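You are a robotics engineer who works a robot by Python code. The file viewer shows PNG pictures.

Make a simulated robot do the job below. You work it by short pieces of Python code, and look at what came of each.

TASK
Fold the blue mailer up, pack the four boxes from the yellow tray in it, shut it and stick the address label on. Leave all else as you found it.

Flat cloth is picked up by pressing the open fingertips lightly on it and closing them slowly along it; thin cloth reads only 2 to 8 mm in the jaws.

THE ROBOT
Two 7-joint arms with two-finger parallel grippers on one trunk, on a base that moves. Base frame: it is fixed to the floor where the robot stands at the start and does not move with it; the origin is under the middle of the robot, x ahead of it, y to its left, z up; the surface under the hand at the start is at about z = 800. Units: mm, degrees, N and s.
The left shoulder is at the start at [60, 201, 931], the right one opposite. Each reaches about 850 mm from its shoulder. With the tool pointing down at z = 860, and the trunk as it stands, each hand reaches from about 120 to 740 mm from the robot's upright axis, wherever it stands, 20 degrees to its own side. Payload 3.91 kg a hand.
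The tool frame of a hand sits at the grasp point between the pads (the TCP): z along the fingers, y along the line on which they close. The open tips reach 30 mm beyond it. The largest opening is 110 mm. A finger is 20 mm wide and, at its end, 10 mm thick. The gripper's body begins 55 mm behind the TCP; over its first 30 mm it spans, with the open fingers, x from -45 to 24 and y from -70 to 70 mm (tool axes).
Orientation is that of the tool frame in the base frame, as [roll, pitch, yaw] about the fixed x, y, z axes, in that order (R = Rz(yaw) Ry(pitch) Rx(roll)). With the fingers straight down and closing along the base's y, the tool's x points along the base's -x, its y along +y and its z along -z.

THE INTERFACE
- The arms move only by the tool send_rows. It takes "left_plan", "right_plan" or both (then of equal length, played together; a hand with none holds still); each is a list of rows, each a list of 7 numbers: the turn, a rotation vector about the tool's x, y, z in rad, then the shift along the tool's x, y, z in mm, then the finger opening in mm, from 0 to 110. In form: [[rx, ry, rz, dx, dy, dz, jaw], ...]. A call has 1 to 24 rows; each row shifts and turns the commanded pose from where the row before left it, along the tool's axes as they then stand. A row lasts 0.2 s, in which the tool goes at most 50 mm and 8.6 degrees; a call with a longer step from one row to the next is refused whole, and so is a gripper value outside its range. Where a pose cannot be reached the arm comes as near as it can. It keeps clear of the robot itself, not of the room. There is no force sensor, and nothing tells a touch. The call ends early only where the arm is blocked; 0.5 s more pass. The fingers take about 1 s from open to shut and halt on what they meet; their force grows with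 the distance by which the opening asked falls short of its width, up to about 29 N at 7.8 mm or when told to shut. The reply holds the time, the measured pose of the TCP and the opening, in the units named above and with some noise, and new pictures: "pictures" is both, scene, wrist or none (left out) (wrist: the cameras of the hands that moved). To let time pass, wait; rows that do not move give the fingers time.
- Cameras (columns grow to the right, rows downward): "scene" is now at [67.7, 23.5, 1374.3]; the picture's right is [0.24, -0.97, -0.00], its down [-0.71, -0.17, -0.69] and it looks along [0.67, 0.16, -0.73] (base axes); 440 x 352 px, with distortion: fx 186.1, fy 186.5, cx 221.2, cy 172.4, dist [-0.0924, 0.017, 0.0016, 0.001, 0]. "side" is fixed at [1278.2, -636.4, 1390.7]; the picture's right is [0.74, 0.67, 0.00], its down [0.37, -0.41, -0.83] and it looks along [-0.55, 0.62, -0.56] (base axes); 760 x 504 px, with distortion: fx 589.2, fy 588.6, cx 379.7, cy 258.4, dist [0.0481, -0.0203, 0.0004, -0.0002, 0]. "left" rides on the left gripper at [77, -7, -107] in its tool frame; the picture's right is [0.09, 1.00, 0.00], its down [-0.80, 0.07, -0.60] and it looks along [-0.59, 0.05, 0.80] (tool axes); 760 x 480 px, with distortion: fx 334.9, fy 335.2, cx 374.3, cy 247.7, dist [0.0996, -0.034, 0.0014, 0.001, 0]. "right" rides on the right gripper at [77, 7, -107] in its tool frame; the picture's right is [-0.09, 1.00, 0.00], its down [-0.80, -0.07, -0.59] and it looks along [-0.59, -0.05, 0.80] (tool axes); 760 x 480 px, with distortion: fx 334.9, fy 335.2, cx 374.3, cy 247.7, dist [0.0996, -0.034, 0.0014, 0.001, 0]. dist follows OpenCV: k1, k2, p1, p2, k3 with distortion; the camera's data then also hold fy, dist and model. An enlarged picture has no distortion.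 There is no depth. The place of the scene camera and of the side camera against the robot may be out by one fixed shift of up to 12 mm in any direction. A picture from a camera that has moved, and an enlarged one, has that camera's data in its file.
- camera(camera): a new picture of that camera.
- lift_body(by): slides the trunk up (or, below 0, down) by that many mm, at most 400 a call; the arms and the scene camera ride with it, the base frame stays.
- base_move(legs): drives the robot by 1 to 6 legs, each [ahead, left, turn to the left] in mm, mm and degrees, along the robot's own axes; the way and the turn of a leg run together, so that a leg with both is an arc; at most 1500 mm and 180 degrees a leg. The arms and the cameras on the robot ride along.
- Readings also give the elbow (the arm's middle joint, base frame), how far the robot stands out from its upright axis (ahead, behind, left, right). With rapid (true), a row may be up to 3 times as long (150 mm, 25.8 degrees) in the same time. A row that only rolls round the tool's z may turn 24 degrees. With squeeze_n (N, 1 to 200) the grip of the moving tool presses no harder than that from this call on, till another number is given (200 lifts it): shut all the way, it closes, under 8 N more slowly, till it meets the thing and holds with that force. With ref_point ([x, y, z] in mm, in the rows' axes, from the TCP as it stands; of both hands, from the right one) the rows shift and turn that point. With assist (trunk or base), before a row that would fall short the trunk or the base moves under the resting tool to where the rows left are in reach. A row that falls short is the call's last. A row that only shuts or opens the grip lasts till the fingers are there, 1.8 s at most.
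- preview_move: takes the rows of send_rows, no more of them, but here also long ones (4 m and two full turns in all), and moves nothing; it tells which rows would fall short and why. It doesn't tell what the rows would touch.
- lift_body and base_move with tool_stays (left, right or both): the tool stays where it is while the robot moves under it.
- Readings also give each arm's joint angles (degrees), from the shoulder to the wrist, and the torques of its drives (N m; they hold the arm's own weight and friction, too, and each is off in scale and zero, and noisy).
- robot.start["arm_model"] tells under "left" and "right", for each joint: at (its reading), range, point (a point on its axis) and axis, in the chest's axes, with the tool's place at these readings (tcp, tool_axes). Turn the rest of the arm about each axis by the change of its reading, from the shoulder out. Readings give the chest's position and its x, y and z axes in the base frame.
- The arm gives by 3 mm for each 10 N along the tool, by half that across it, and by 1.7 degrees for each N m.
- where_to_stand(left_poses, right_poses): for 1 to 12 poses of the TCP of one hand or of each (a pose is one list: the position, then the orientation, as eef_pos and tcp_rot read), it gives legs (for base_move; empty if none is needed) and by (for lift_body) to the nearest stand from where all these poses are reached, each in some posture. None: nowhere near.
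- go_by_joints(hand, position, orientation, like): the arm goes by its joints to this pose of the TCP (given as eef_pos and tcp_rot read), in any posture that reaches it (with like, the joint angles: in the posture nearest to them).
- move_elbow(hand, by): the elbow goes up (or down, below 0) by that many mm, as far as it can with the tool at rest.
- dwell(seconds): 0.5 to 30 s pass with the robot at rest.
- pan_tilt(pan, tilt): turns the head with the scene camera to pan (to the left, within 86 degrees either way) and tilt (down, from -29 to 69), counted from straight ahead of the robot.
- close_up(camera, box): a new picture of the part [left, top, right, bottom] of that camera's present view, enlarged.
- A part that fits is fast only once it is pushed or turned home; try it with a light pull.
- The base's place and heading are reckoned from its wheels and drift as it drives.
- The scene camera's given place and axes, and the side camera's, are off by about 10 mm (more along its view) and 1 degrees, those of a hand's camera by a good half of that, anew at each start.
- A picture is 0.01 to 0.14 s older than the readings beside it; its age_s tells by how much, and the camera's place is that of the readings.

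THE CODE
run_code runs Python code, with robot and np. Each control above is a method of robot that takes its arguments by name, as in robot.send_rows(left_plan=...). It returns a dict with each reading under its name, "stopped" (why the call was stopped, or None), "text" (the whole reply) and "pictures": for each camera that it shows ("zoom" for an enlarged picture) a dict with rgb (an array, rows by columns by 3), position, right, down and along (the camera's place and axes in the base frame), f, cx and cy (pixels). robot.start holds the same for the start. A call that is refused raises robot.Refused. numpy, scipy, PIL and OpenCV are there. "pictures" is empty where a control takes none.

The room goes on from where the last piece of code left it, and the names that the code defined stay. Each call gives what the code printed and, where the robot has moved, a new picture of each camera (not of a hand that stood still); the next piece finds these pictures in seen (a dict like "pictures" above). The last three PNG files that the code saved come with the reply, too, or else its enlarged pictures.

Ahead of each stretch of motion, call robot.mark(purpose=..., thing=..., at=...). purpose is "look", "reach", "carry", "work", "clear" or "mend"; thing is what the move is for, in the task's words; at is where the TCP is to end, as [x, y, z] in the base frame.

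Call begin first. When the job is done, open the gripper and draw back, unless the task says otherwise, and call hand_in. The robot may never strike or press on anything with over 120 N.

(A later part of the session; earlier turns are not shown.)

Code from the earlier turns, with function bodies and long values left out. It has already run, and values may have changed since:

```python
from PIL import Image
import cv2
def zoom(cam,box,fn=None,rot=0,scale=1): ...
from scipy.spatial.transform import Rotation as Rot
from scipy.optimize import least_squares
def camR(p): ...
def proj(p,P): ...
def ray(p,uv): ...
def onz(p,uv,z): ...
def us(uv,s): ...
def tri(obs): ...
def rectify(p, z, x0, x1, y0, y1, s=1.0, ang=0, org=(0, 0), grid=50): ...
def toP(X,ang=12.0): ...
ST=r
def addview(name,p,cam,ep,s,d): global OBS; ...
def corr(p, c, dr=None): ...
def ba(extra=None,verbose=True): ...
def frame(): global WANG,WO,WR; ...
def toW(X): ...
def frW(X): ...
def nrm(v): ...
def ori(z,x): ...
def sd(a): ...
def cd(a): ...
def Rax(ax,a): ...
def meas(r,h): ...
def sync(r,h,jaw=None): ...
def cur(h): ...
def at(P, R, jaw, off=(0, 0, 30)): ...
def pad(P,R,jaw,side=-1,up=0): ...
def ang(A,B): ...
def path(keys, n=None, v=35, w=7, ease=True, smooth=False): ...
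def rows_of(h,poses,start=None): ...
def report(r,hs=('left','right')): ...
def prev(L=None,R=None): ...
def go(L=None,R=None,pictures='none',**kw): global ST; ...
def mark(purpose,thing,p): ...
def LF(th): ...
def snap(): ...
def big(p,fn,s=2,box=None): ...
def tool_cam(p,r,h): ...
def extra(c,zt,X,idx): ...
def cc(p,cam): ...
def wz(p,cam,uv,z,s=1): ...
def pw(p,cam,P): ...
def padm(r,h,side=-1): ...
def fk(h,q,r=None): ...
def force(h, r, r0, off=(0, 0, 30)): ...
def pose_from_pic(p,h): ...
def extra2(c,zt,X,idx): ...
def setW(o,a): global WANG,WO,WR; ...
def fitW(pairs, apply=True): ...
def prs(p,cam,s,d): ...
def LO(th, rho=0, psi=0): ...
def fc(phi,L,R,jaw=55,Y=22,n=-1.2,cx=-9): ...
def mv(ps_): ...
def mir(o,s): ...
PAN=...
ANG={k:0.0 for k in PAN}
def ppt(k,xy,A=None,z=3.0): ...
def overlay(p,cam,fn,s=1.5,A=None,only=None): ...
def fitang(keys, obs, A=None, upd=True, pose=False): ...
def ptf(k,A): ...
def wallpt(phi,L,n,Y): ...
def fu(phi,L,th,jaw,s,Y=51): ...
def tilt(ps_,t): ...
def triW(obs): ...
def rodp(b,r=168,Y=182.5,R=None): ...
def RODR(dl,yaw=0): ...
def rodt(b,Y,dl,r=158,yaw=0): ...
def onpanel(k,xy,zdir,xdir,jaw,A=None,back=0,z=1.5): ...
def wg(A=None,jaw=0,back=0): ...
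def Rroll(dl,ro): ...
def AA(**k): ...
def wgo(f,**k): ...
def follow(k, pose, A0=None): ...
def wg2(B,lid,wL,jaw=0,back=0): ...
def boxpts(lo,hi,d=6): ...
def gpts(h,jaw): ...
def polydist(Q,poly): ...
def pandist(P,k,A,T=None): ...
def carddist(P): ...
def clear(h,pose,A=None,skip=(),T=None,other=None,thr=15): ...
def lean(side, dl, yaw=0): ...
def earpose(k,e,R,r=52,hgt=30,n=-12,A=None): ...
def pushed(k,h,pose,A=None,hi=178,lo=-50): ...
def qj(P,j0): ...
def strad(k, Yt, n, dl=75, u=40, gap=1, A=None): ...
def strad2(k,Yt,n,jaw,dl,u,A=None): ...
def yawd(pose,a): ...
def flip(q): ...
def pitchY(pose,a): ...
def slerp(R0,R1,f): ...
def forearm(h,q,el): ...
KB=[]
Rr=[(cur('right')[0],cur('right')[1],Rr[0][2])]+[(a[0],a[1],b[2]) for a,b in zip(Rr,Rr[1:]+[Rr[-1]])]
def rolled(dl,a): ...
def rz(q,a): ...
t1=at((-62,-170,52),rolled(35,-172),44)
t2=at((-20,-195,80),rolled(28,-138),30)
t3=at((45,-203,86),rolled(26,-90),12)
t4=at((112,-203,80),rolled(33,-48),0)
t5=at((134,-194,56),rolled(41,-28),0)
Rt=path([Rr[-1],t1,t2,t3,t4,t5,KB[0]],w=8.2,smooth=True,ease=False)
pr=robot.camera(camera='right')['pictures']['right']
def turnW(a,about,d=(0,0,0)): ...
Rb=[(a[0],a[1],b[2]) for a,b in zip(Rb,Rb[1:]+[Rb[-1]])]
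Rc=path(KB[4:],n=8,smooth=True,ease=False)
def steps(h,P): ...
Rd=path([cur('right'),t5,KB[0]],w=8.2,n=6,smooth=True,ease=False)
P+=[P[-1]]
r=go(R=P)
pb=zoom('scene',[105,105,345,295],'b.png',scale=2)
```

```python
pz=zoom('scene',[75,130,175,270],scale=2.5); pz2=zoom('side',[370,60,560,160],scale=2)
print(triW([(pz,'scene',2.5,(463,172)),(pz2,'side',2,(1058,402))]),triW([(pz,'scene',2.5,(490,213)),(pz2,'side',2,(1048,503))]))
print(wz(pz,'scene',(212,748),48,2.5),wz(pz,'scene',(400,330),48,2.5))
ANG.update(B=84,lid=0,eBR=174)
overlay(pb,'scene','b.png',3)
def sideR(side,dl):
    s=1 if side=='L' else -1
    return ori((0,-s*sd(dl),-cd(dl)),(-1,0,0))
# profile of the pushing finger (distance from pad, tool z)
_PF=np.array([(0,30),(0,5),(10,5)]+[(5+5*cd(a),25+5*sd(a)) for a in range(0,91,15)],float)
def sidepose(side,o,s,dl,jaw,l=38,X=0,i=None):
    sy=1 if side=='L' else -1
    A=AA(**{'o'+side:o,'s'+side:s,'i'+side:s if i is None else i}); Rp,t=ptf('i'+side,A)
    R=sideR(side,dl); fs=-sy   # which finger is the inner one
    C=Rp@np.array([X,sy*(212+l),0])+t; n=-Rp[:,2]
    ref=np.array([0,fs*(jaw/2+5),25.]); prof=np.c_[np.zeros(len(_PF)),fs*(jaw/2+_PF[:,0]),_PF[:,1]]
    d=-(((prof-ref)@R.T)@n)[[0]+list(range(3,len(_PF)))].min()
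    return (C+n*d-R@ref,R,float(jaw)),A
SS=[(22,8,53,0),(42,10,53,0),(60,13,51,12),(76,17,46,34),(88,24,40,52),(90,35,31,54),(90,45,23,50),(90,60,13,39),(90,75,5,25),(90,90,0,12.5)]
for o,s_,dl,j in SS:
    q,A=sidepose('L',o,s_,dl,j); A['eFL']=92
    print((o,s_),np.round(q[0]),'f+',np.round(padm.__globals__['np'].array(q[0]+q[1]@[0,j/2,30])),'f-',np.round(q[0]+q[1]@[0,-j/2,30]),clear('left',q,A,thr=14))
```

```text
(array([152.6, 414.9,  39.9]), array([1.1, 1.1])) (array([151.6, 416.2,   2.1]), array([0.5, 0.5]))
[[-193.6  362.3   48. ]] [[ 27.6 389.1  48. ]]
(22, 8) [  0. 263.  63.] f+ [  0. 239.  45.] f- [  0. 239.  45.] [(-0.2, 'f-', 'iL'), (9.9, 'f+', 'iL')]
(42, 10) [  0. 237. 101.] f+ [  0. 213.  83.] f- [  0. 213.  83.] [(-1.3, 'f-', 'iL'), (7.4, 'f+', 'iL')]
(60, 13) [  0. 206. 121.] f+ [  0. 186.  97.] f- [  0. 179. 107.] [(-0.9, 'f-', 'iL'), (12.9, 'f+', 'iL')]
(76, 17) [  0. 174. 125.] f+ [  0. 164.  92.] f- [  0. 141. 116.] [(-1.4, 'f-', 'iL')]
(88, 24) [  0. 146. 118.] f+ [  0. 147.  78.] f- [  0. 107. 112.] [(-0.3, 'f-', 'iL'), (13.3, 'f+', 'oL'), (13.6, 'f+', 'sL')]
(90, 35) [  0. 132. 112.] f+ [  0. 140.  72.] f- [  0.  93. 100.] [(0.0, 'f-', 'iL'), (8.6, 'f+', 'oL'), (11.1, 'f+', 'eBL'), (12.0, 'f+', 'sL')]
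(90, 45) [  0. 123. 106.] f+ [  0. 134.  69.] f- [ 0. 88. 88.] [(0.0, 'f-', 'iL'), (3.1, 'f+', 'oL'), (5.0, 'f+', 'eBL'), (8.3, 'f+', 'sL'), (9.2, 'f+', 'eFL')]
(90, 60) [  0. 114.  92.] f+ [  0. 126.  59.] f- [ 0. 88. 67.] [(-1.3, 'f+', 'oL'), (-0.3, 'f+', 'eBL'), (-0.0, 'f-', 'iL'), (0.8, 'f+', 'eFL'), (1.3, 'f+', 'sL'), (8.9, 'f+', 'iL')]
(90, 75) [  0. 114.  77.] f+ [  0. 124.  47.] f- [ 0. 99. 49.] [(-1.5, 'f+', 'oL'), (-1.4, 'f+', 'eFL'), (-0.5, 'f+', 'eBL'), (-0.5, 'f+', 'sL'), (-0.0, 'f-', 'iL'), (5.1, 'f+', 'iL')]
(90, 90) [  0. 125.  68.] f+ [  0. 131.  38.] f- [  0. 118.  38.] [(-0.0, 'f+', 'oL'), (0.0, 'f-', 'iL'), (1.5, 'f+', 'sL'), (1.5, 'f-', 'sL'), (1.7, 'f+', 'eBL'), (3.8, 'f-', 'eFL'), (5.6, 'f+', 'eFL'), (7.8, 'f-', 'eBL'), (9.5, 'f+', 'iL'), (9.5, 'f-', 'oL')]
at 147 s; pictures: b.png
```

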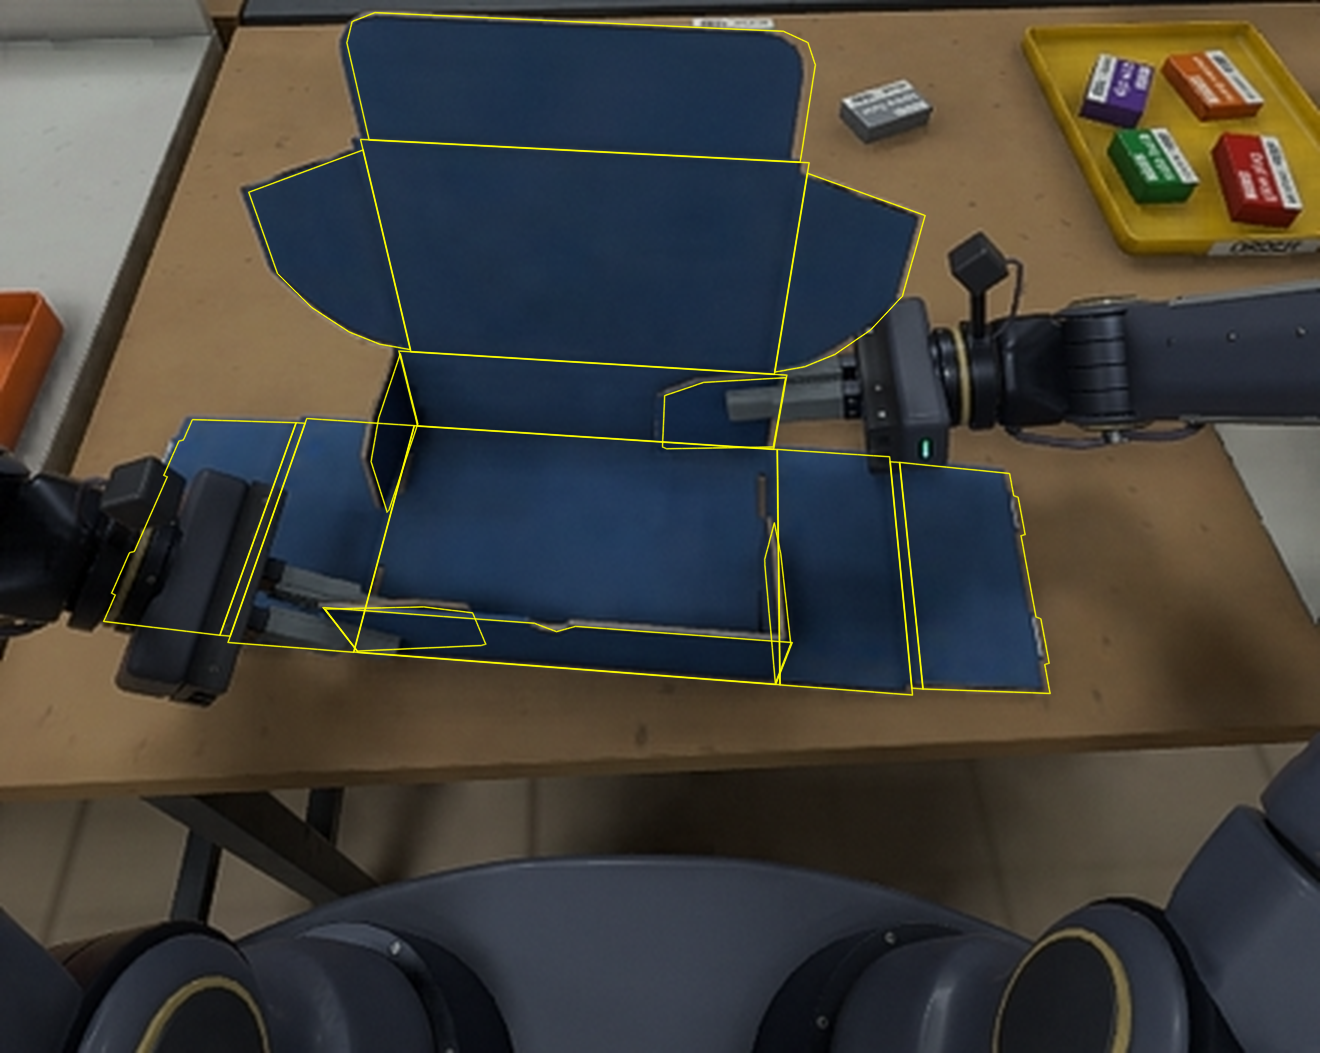

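```python
def tilt(rho,h,dY,piv=-128):
    Q=Rax((1,0,0),rho); c=np.array([0,piv,0.]); return Q,c-Q@c+[0,dY,h]
def tp(T,q): return (T[0]@q[0]+T[1],T[0]@q[1],q[2])
R0h=cur('right')
A=AA(F=87)
SF=[(132,39,48),(110,34,40),(96,22,26),(90,10,13.5),(88,2,5)]
KF=[strad2('eFL',Yt,n,j,56,30,A) for Yt,n,j in SF]
Lr=path(KF[::-1],n=6,smooth=True,ease=False)
pLm=meas(r,'left')[0]
Lr=[(pLm,cur('left')[1],Lr[0][2])]+[(a[0],a[1],b[2]) for a,b in zip(Lr,Lr[1:]+[Lr[-1]])]
print(pLm,KF[-1][0])
RS=sideR('L',52); RA=KF[0][1]
print(ang(RS,RA))
u1=at((-64,165,56),slerp(RA,RS,.08),44); u2=at((-42,225,98),slerp(RA,RS,.45),22); u3=at((-12,282,104),slerp(RA,RS,.85),0); u4=at((0,290,80),RS,0)
Lt=path([Lr[-1],u1,u2,u3,u4],w=7.8,smooth=True,ease=False)
print(len(Lr),len(Lt))
n0=len(Lr)+5; nT=len(Lr)+len(Lt)-n0
fs=np.r_[np.zeros(n0),(1-np.cos(np.pi*np.arange(1,nT+1)/nT))/2]
TT=[tilt(10*f,12*min(1,1.6*f),-35*f) for f in fs]
Rt_=[tp(T,R0h) for T in TT]
A=AA(eFL=93)
for q,T in list(zip(Lr+Lt,TT))[7:]: print(np.round(q[0]+30*q[1][:,2]),round(q[2]),clear('left',q,A,T=T,thr=25))
print(clear('right',Rt_[-1],A,T=TT[-1],thr=0),Rt_[-1][0],forearm('right',Rt_[-1],np.array([-72,-480,320.])))
prev(L=Lr+Lt,R=Rt_)
```

```text
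[-81.3 120.6  47.2] [-85.4 112.9  49.7]
87.65818502128491
7 12
[-65. 161.  53.] 45 []
[-60. 179.  67.] 41 []
[-55. 194.  79.] 36 []
[-50. 206.  89.] 30 []
[-45. 218.  96.] 25 []
[-39. 231.  99.] 20 []
[-33. 245. 101.] 14 []
[-27. 259. 103.] 8 []
[-20. 271. 104.] 3 []
[-14. 280. 104.] 0 []
[ -7. 286.  98.] 0 []
[  0. 290.  80.] 0 []
[(-1.5, 'f-', 'eBR'), (-0.5, 'f+', 'B'), (-0.0, 'f-', 'B')] [  88.4 -164.7   71.5] 3.4
preview 19 every row is in reach
at 147 s; pictures: scene, side
```

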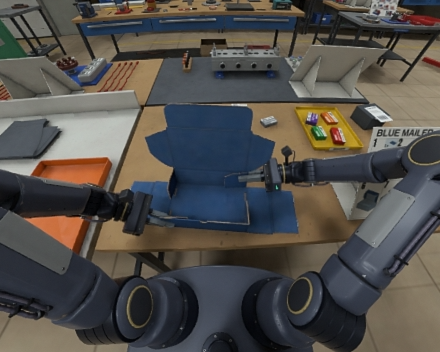

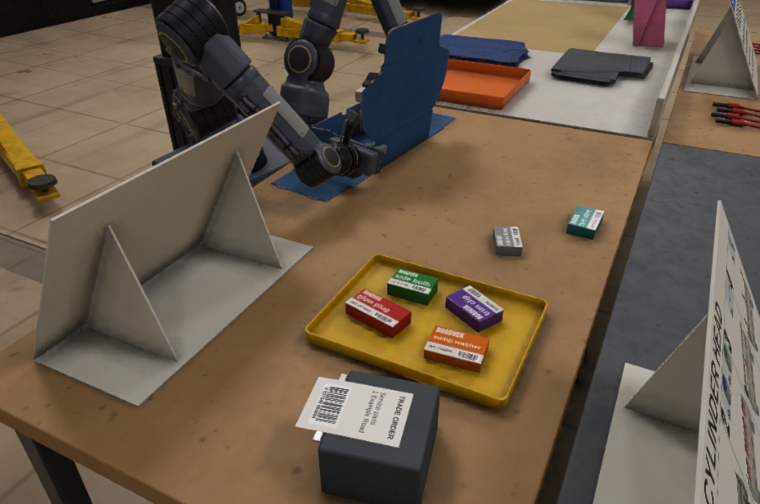

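```python
KF2=[(q[0]+[2,4,-1],q[1],q[2]) for q in KF]
Lr=path(KF2[::-1],n=6,smooth=True,ease=False)
Lr=[(pLm,cur('left')[1],Lr[0][2])]+[(a[0],a[1],b[2]) for a,b in zip(Lr,Lr[1:]+[Lr[-1]])]
RS=sideR('L',50)
u1=at((-62,168,56),slerp(RA,RS,.08),44); u2=at((-42,232,100),slerp(RA,RS,.45),22); u3=at((-12,300,116),slerp(RA,RS,.85),0); u4=at((0,314,90),RS,0)
Lt=path([Lr[-1],u1,u2,u3,u4],w=7.8,smooth=True,ease=False)
n0=len(Lr)+5; nT=len(Lr)+len(Lt)-n0
fs=np.r_[np.zeros(n0),(1-np.cos(np.pi*np.arange(1,nT+1)/nT))/2]
TT=[tilt(11*f,12*min(1,1.6*f),-6*f) for f in fs]
Rt_=[tp(T,R0h) for T in TT]
print([clear('left',q,A,T=T,thr=20) for q,T in list(zip(Lr+Lt,TT))[8:]])
print(forearm('right',R0h,toW(ST['right_elbow'])),forearm('right',Rt_[-1],np.array([-72,-450,320.])),steps('left',Lr+Lt))
mark('work','left side wall of the blue mailer',Lt[-1][0])
r=go(L=qj(Lr+Lt,0),R=Rt_)
print('elbow',toW(ST['right_elbow']),forearm('right',meas(r,'right'),toW(ST['right_elbow'])))
pa=zoom('side',[255,0,555,230],'a.png',scale=2)
pb=zoom('scene',[75,105,315,295],'b.png',scale=2)
```

```text
[[], [], [], [], [], [], [], [], [], [], []]
53.5 28.9 (np.float64(7.5), np.float64(34.8))
left tcp [  1.2 337.3 110.1] err [1.2 0.3 0.8] rot err [-0.2  0.  -0.2] jaw 3.6 q [ 27  23 -17  85  26  96 -50] tau [ -3.5 -13.5   0.9  -4.7   0.6   0.8   0.1]
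right tcp [  89.7 -135.5   72. ] err [1.3 1.3 0.5] rot err [0.1 0.1 0.2] jaw 5.9 q [ 32  43  18 108  59  71  39] tau [ -4.  -12.4   4.2  -2.2   0.8   1.3   0.2]
t 152.5 chest z 930.5 stopped None
elbow [ -65.2 -444.5  320.2] 30.1
at 152 s; pictures: scene, right, left, side, a.png, b.png
```

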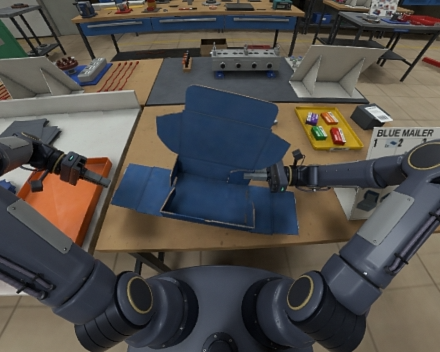

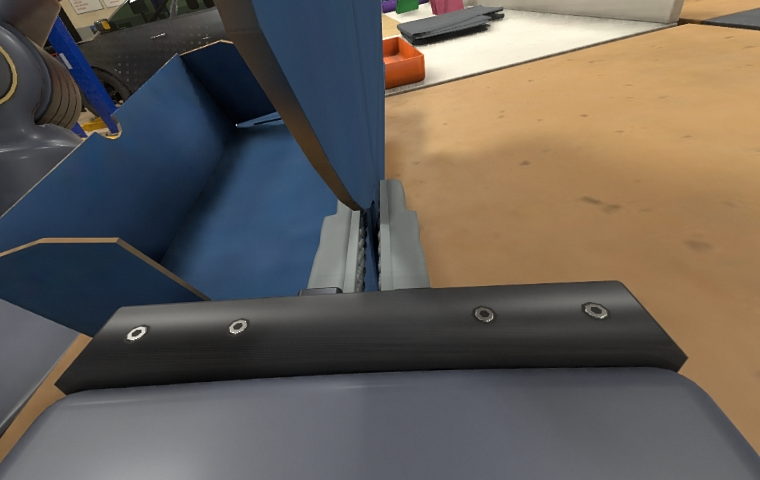

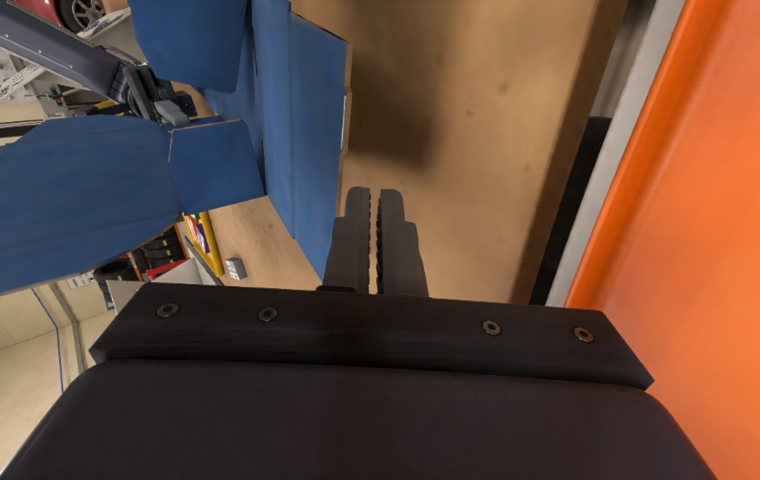

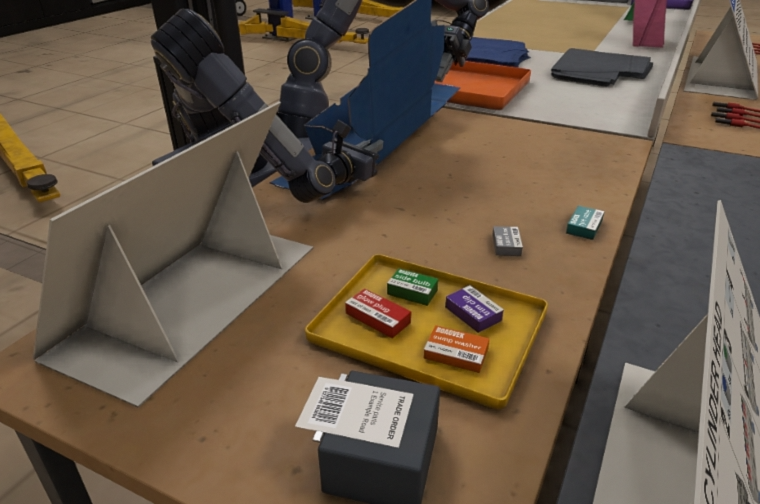

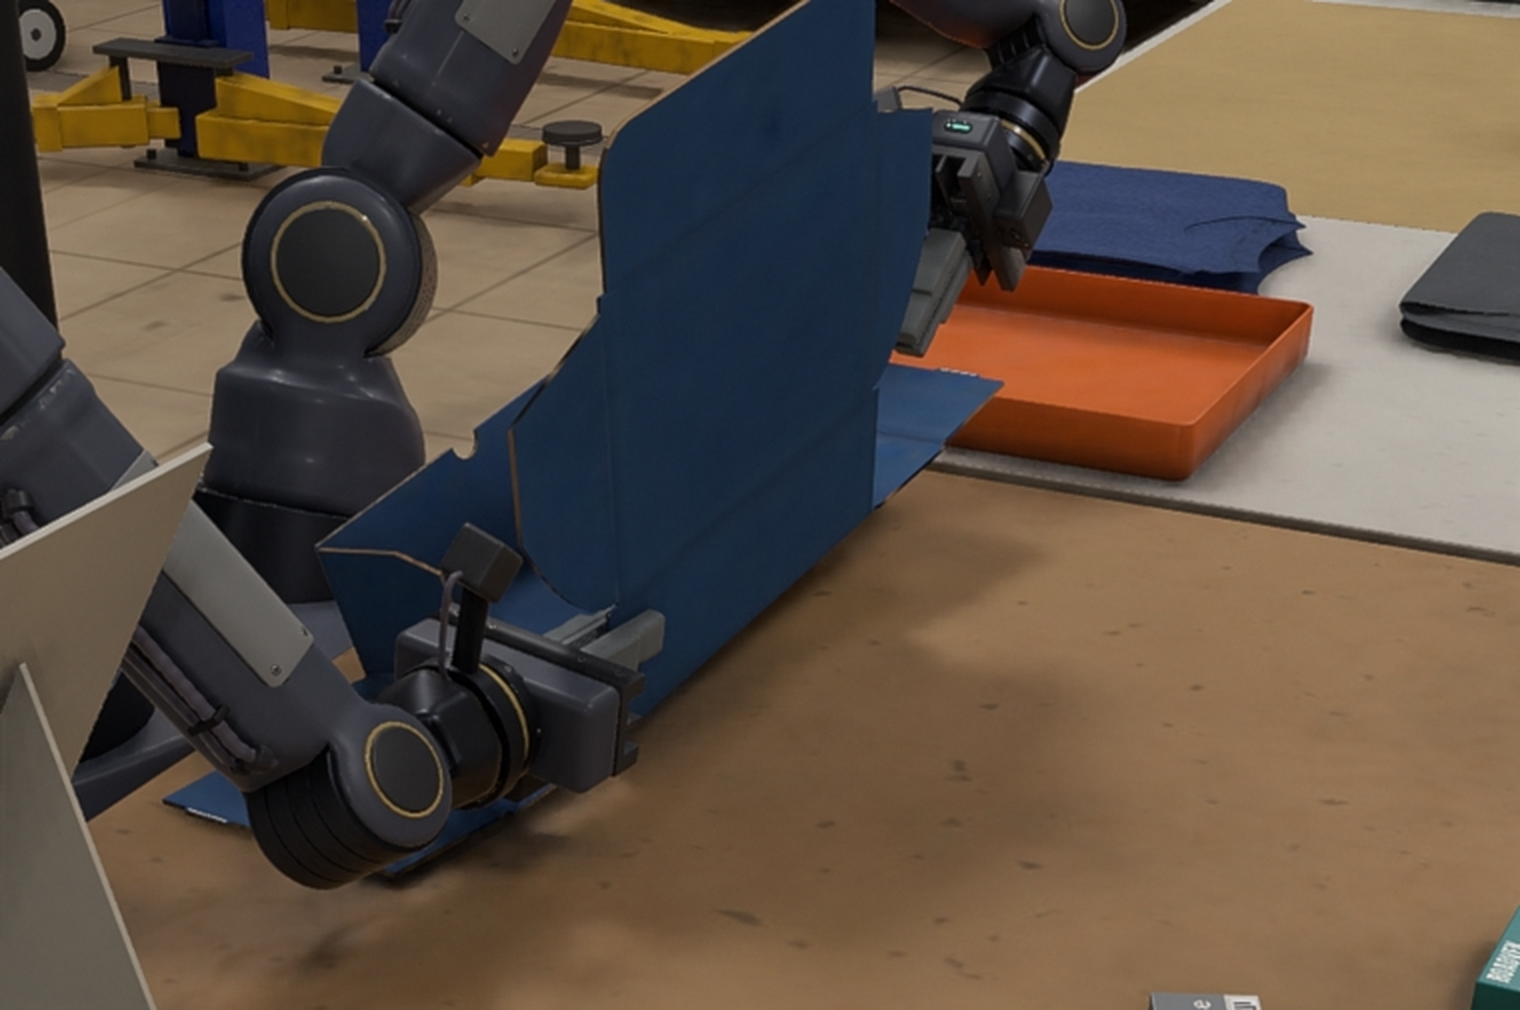

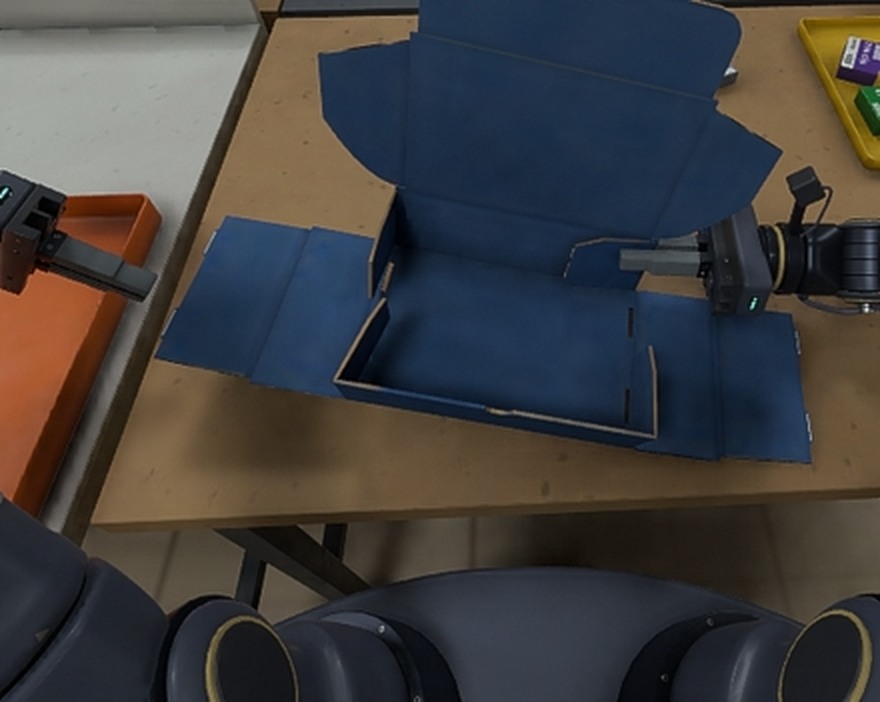

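```python
pl=robot.camera(camera='left')['pictures']['left']
print(triW([(pb,'scene',2,(226,216)),(pa,'side',2,(1003,382))]),triW([(pb,'scene',2,(155,357)),(pl,'left',1,(349,42))]))
print(triW([(pb,'scene',2,(247,382)),(pl,'left',1,(291,3))]),triW([(pb,'scene',2,(311,226)),(pa,'side',2,(944,448))]))
print('ears',triW([(pb,'scene',2,(385,300)),(pl,'left',1,(151,73))]), triW([(pb,'scene',2,(369,293)),(pl,'left',1,(171,133))]))
T=TT[-1]; print(ppt('iL',[(75.4,286.2),(-75.4,286.2)])@T[0].T+T[1])
```

```text
(array([ 88.7, 278.3,  91. ]), array([0.2, 0.2])) (array([-61.5, 283.7,  84.2]), array([1., 1.]))
(array([-70.2, 207.3,  68.6]), array([0.4, 0.4])) (array([ 94. , 199.7,  75.3]), array([1.4, 1.4]))
ears (array([-14.8,  90.6, 125.7]), array([0.3, 0.3])) (array([ 10.6, 112.6, 120.5]), array([14.5, 14.5]))
[[ 75.4 272.   94. ]
 [-75.4 272.   94. ]]
at 152 s; pictures: none, as the robot has not moved
```

```python
q1,_=sidepose('L',23,8,51,0,X=12); q1=(q1[0]+[0,-6,0],q1[1],0.)
v1=at((6,296,58),RS,0); v2=at((12,252,32),RS,0); v3=at((12,239,34),RS,0)
La=path([cur('left'),v1,v2,v3],n=6,smooth=True,ease=False)
Lb=path([v3,q1],n=6,ease=False)
fs=np.r_[np.ones(5),(1+np.cos(np.pi*np.arange(1,8)/7))/2]
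Rt_=[tp(tilt(11*f,12*min(1,1.6*f)-1.0*(1-f),-6),R0h) for f in fs]
for q in La+Lb: print(np.round(q[0]+30*q[1][:,2]),end=' ')
mark('work','left side wall of the blue mailer',Lb[-1][0])
r=go(L=La+Lb,R=Rt_)
setW(frW([0,-6,0]),WANG)
pa=zoom('side',[255,0,555,230],'a.png',scale=2)
pb=zoom('scene',[95,125,315,295],'b.png',scale=2)
pl=robot.camera(camera='left')['pictures']['left']
```

```text
[  3. 307.  74.] [  6. 298.  60.] [  8. 286.  49.] [ 11. 272.  38.] [ 12. 256.  32.] [ 12. 239.  34.] [ 12. 238.  36.] [ 12. 237.  38.] [ 12. 236.  41.] [ 12. 235.  43.] [ 12. 234.  45.] [ 12. 233.  47.] left tcp [ 12.7 256.6  66.6] err [0.7 0.6 0.4] rot err [ 0.3  0.1 -0.1] jaw 0.0 q [ 19  24 -16  99  29  82 -50] tau [ -4.3 -12.7   1.8  -3.3   0.8   0.8   0.1]
right tcp [  89.4 -124.6   60. ] err [1.  0.7 2.1] rot err [0.3 0.2 0.2] jaw 5.9 q [ 27  39  15 110  56  63  44] tau [ -4.  -10.8   2.   -1.9  -0.3  -0.2   0.2]
t 155.4 chest z 930.6 stopped None
at 155 s; pictures: scene, right, left, side, a.png, b.png
```

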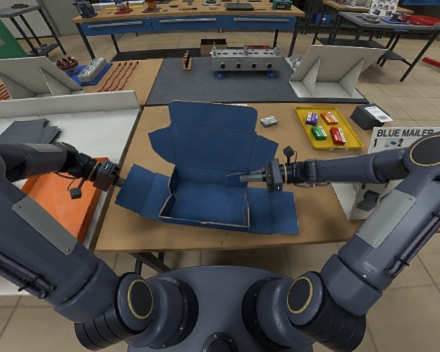

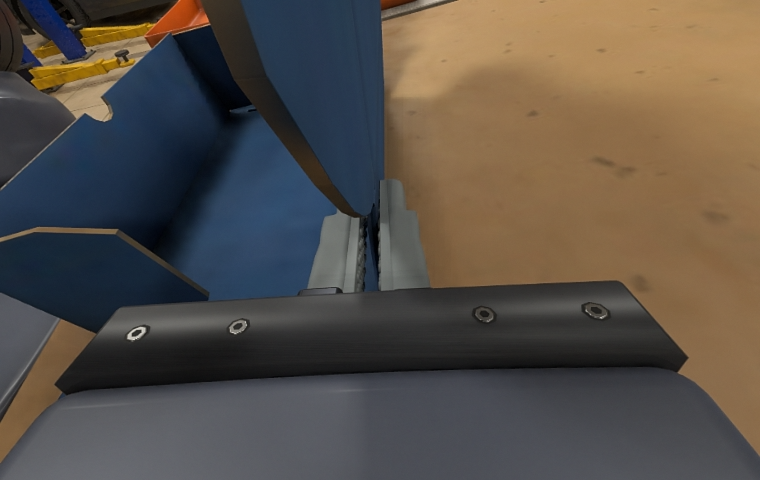

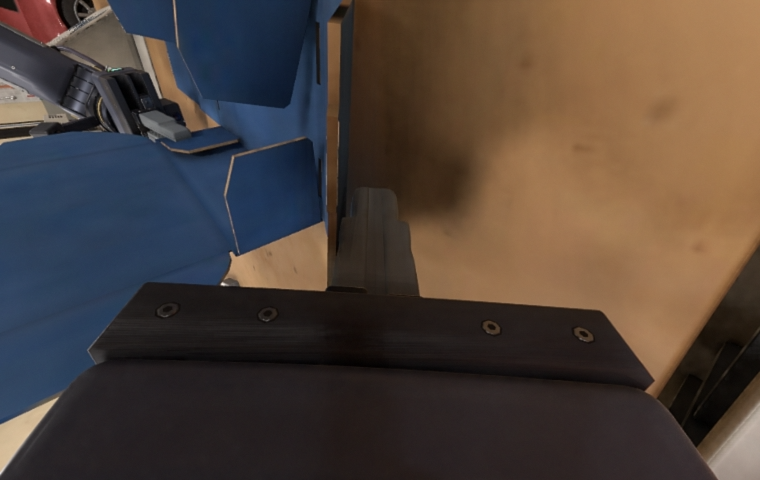

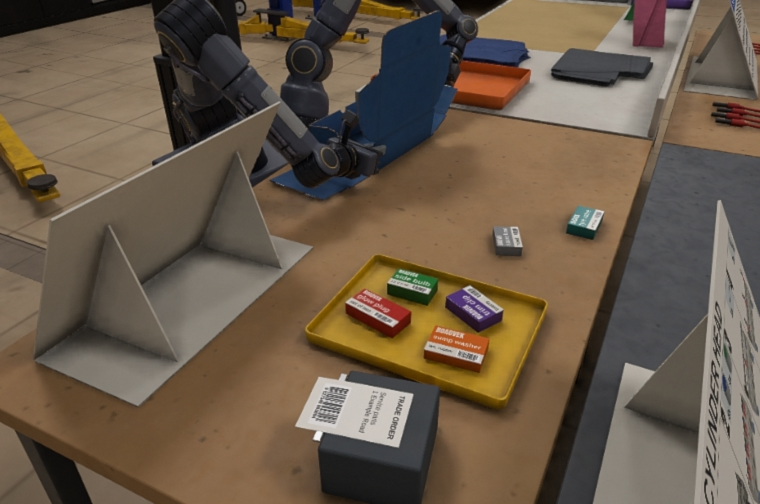

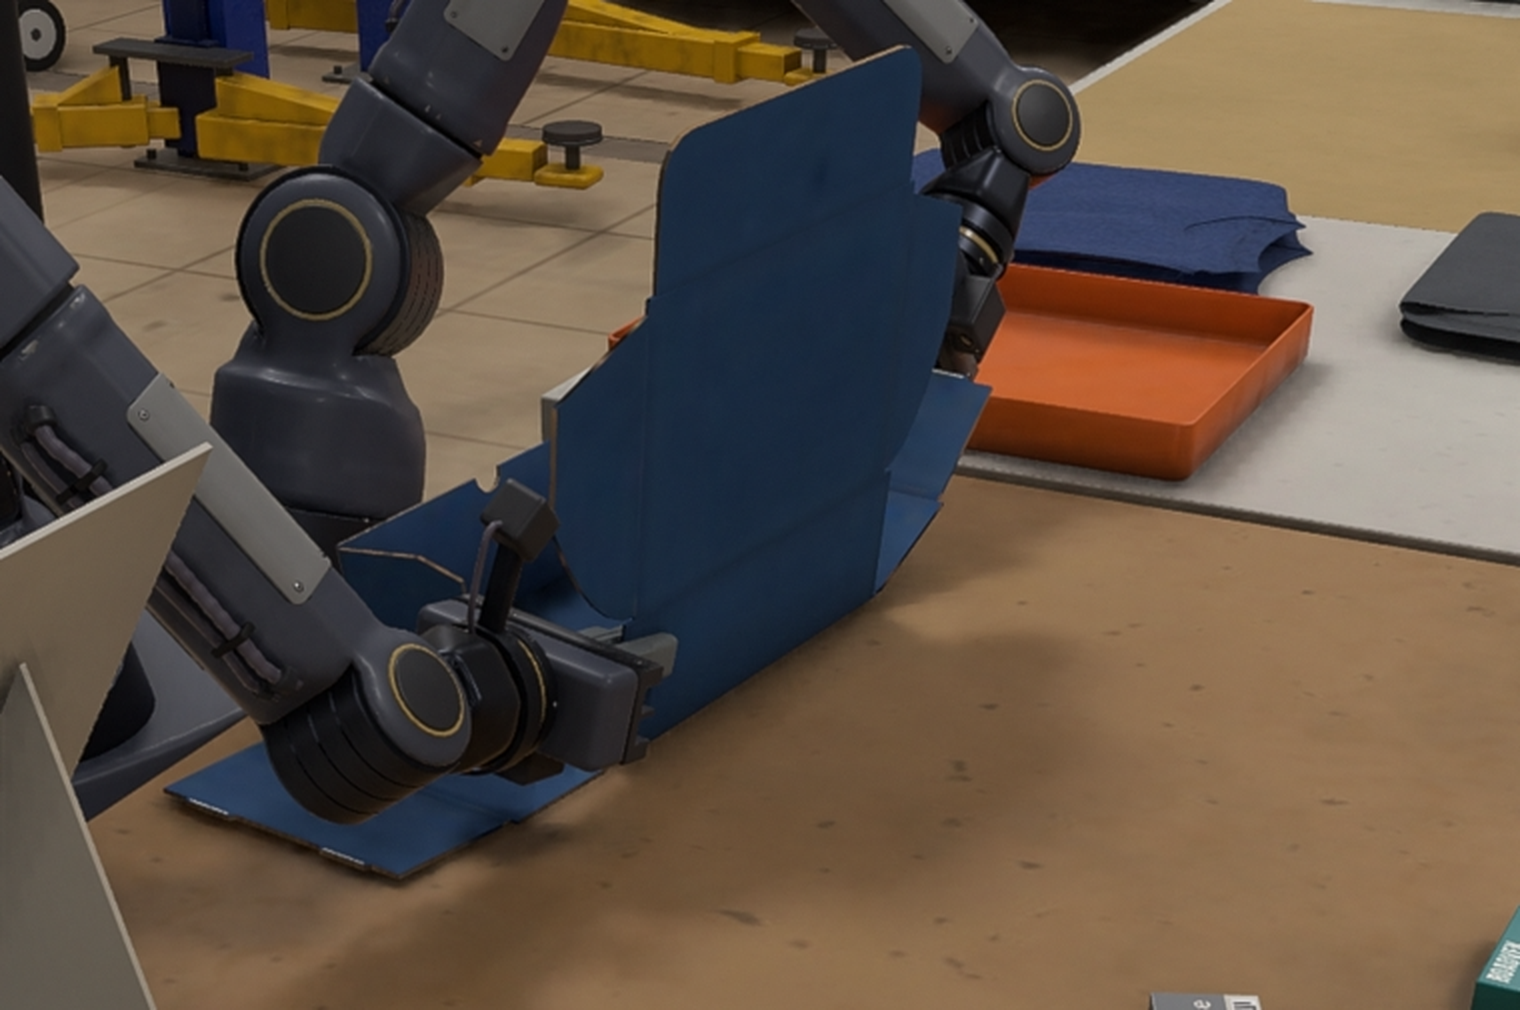

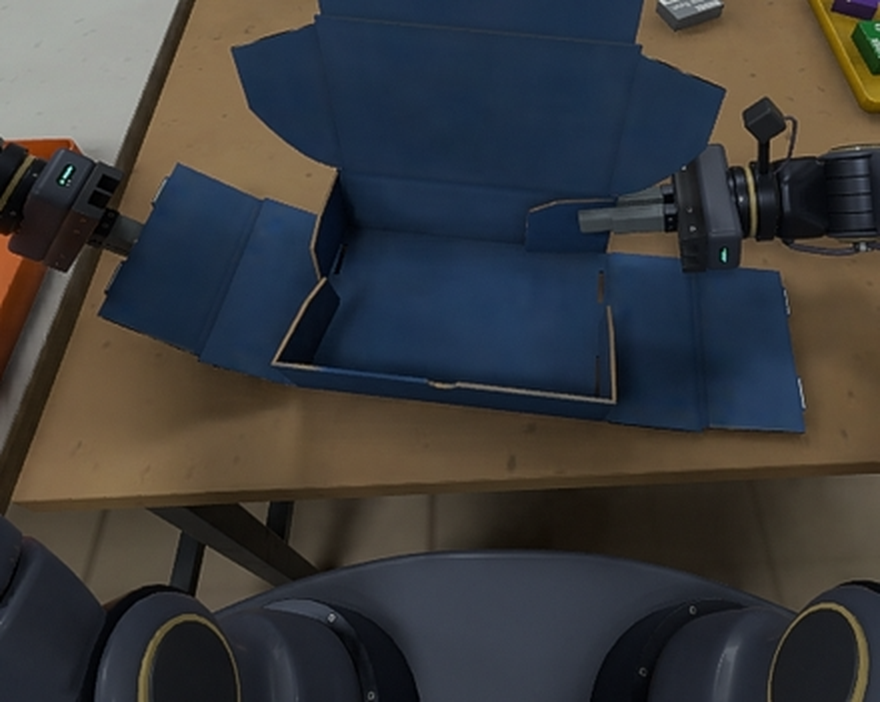

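```python
TB=(np.eye(3),np.zeros(3))
def fit6(keys,obs,A=None,tie={},upd=True,free=(1,1,1,1,1,1)):
    global TB
    A=dict(A or ANG); n=len(keys); free=np.array(free,bool)
    def un(x):
        B=dict(A); B.update(zip(keys,x[:n])); B.update({k:B[v] for k,v in tie.items()})
        y=np.zeros(6); y[free]=x[n:]; return B,(Rot.from_euler('xyz',y[3:],degrees=True).as_matrix(),y[:3]),y
    def f(x):
        B,T,y=un(x)
        return np.concatenate([pw(p,cam,ppt(k,xy,B,z)@T[0].T+T[1])[0]-us(uv,s) for p,cam,s,k,xy,z,uv in obs])
    s=least_squares(f,[A[k] for k in keys]+[0]*free.sum(),loss='soft_l1',f_scale=1.5)
    B,T,y=un(s.x)
    print({k:round(float(B[k]),1) for k in keys},'xyz,rpy',y,'\nres',np.linalg.norm(s.fun.reshape(-1,2),axis=1))
    if upd:
        ANG.update(B); setW(frW([y[0],y[1],0]),WANG+y[5])
        TB=(Rot.from_euler('xyz',[y[3],y[4],0],degrees=True).as_matrix(),np.array([0,0,y[2]]))
    return y
def overlayT(p,cam,fn,s=1.5,A=None,T=None,only=None):
    T=T or TB
    im=np.array(Image.fromarray(p['rgb']).resize((int(p['rgb'].shape[1]*s),int(p['rgb'].shape[0]*s)),Image.LANCZOS)); q=cc(p,cam)
    for k in (only or PAN):
        o=ppt(k,PAN[k][3],A)@T[0].T+T[1]
        for a,b in zip(o,np.roll(o,-1,0)):
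            P=frW(np.linspace(a,b,8)); Qc=(P-q['position'])@camR(q).T
            ok=(Qc[:,2]>10)&(np.hypot(Qc[:,0],Qc[:,1])<1.5*Qc[:,2])
            if ok.sum()<2: continue
            uv=(proj(q,P[ok])+0.5)*s-0.5
            cv2.polylines(im,[np.round(uv*8).astype(np.int32)],False,(255,255,0),1,cv2.LINE_AA,3)
    Image.fromarray(im).save(fn)
S=lambda k,xy,z,uv:(pb,'scene',2,k,xy,z,uv); D_=lambda k,xy,z,uv:(pa,'side',2,k,xy,z,uv); Lc_=lambda k,xy,z,uv:(pl,'left',1,k,xy,z,uv)
obs=[S('iL',(75.4,286.2),3,(178,163)),S('iL',(-75.4,286.2),3,(99,314)),S('oL',(82.6,205.5),3,(265,199)),S('oL',(-82.6,205.5),3,(199,360)),S('F',(-157.7,125.5),1.5,(274,363)),S('F',(-157.7,-125.5),1.5,(614,401)),
S('iR',(-75.4,-286.2),3,(805,431)),S('iR',(75.4,-286.2),3,(779,271)),S('eFL',(-140,202),1.5,(324,278)),S('eFR',(-140,-202),1.5,(609,307)),S('wL',(286.4,184.2),3,(231,47)),S('wR',(286.4,-184.2),3,(726,90)),S('lid',(317.5,117.6),3,(315,15)),S('lid',(317.5,-117.6),3,(642,45)),S('B',(158,122),3,(339,168)),
D_('iL',(75.4,286.2),3,(991,386)),D_('oL',(82.6,205.5),3,(942,503)),D_('iR',(-75.4,-286.2),3,(164,793)),D_('iR',(75.4,-286.2),3,(399,877)),D_('F',(-157.7,-125.5),1.5,(339,548)),D_('wL',(286.4,184.2),0,(962,206)),D_('lid',(317.5,-117.6),0,(650,297)),D_('B',(158,122),0,(889,471)),
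Lc_('eBL',(140,202),1.5,(233,155)),Lc_('eBL',(152.2,177.3),1.5,(225,193)),Lc_('eBL',(155.5,126),1.5,(239,255)),Lc_('eBL',(87,202),1.5,(309,139)),Lc_('eFL',(-152.2,177.3),1.5,(179,42)),Lc_('eFL',(-140,202),1.5,(202,97)),Lc_('eFL',(-87,202),1.5,(289,106))]
y=fit6(['B','lid','F','eFL','eFR','eBL','oL','sL','oR','wL','wR'],obs,A=AA(oL=22,sL=8,iL=8,eFL=98),tie={'iL':'sL'})
overlayT(pl,'left','a.png',1.5); overlayT(pb,'scene','b.png',3)
print(ppt('base',PAN['base'][3],z=0)@TB[0].T+TB[1]); report(r)
```

```text
{'B': 85.0, 'lid': 0.8, 'F': 80.0, 'eFL': 104.0, 'eFR': 95.1, 'eBL': 89.1, 'oL': 22.0, 'sL': 8.5, 'oR': 2.1, 'wL': 6.0, 'wR': 1.0} xyz,rpy [ 6.8  9.2  4.3  1.5  0.1 -1.5] 
res [0.3 0.8 0.7 0.8 1.8 1.8 0.6 0.2 0.5 0.4 1.  0.  1.  0.4 0.8 0.4 0.7 0.2 0.3 2.4 0.6 0.9 0.9 0.9 1.4 2.1 1.7 5.4 1.1 3.2]
[[ -82.5 -128.     1. ]
 [  82.5 -128.     0.7]
 [  82.5  128.     7.5]
 [ -82.5  128.     7.9]]
left tcp [ -0.6 253.5  66.6] err [0.7 0.6 0.4] rot err [ 0.3  0.1 -0.1] jaw 0.0 q [ 19  24 -16  99  29  82 -50] tau [ -4.3 -12.7   1.8  -3.3   0.8   0.8   0.1]
right tcp [  86.  -125.6   60. ] err [1.  0.7 2.1] rot err [0.3 0.2 0.2] jaw 5.9 q [ 27  39  15 110  56  63  44] tau [ -4.  -10.8   2.   -1.9  -0.3  -0.2   0.2]
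t 155.4 chest z 930.6 stopped None
at 155 s; pictures: a.png, b.png
```

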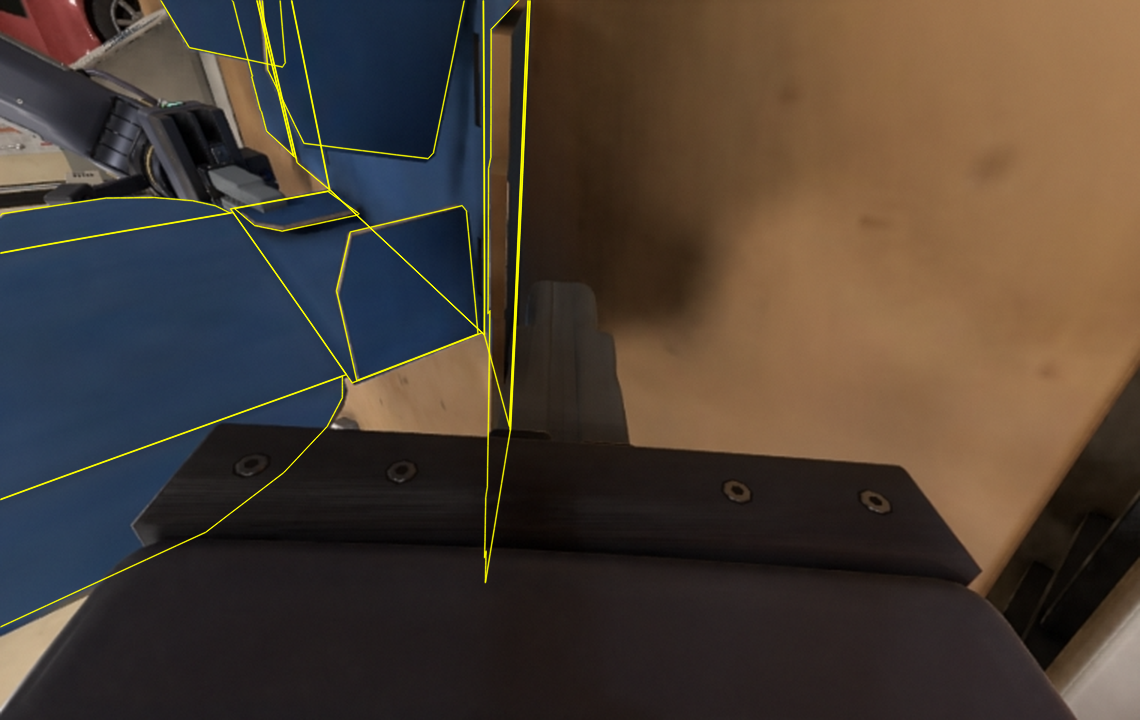

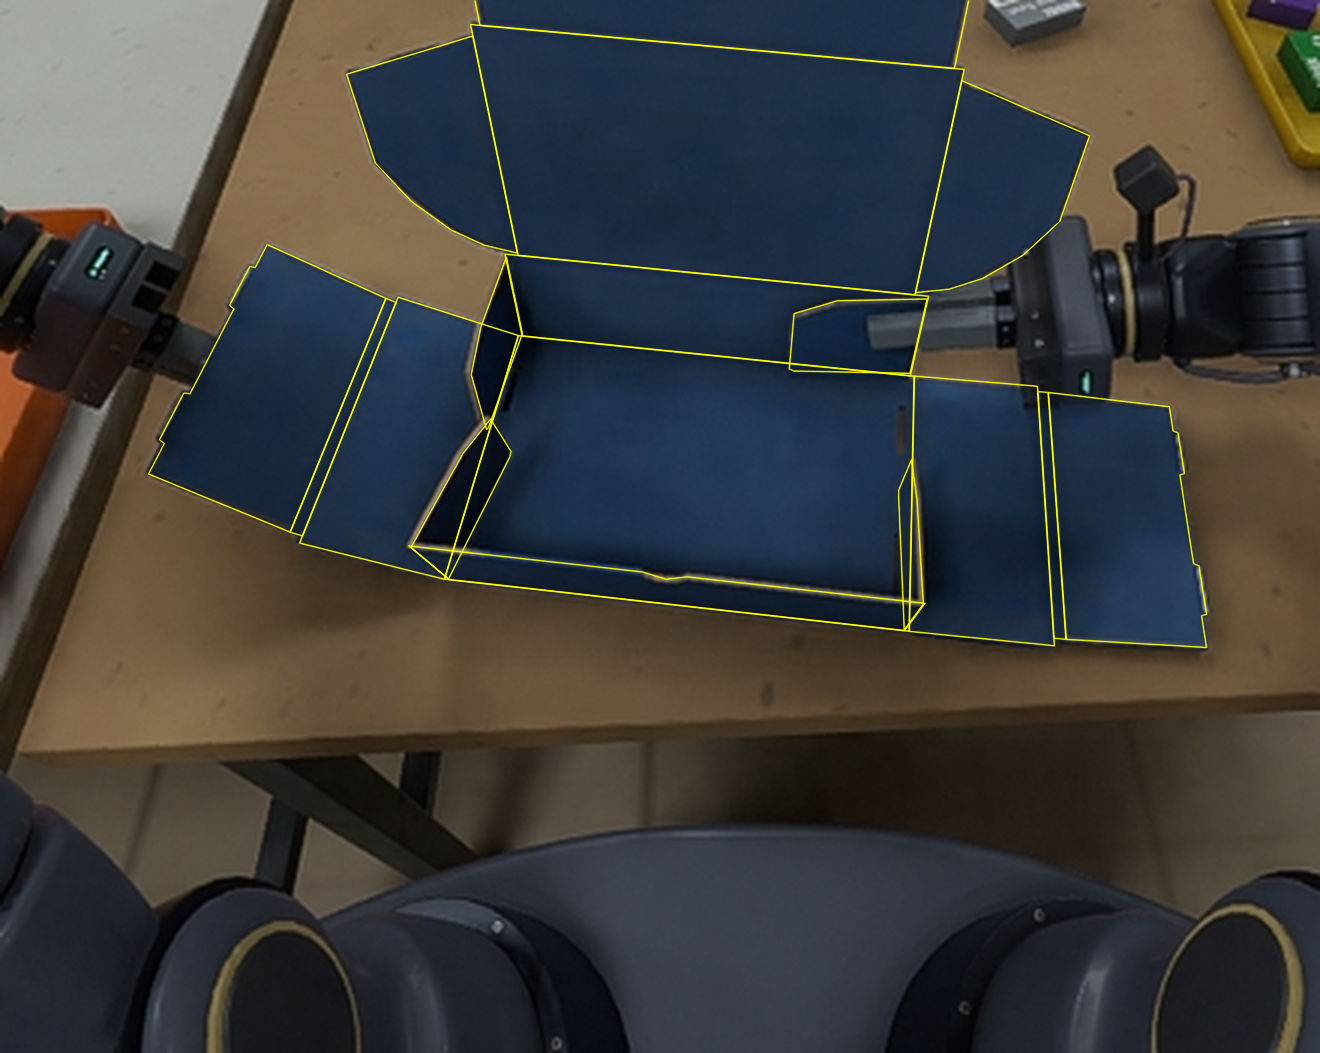

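```python
SS=[(42,10,50,0,33),(60,13,49,12,35),(76,17,45,34,37),(86,23,40,52,38)]
K1=[sidepose('L',o,s_,dl,j,l)[0] for o,s_,dl,j,l in SS]
L=path([cur('left')]+K1,n=10,smooth=True)
L=qj([(a[0],a[1],b[2]) for a,b in zip(L,L[1:]+[L[-1]])],0)
Rh=path([cur('right'),tp(tilt(-1.8,-0.5,0),cur('right'))],n=4)
print([round(q[2]) for q in L],steps('left',L)); prev(L=L)
mark('work','left side wall of the blue mailer',L[-1][0])
r=go(L=L,R=Rh)
pa=zoom('side',[255,0,555,230],'a.png',scale=2)
pb=zoom('scene',[95,125,315,295],'b.png',scale=2)
pl=robot.camera(camera='left')['pictures']['left']
```

```text
[0, 0, 0, 8, 16, 26, 37, 47, 52, 52] (np.float64(2.7), np.float64(15.3))
preview 10 every row is in reach
left tcp [  1.4 152.  120.9] err [1.4 0.4 1.7] rot err [-0.  -0.3 -0.2] jaw 51.6 q [  2  11 -10 109  22  70 -26] tau [-3.2 -7.9  2.3 -4.   0.7 -0.1  0.1]
right tcp [  85.2 -122.8   60.9] err [0.2 1.7 3.6] rot err [ 0.7 -0.2  0.2] jaw 5.9 q [ 26  38  15 110  55  62  45] tau [-3.  -9.9  1.5 -1.9 -0.5 -0.4  0.2]
t 157.7 chest z 931.0 stopped None
at 158 s; pictures: scene, right, left, side, a.png, b.png
```

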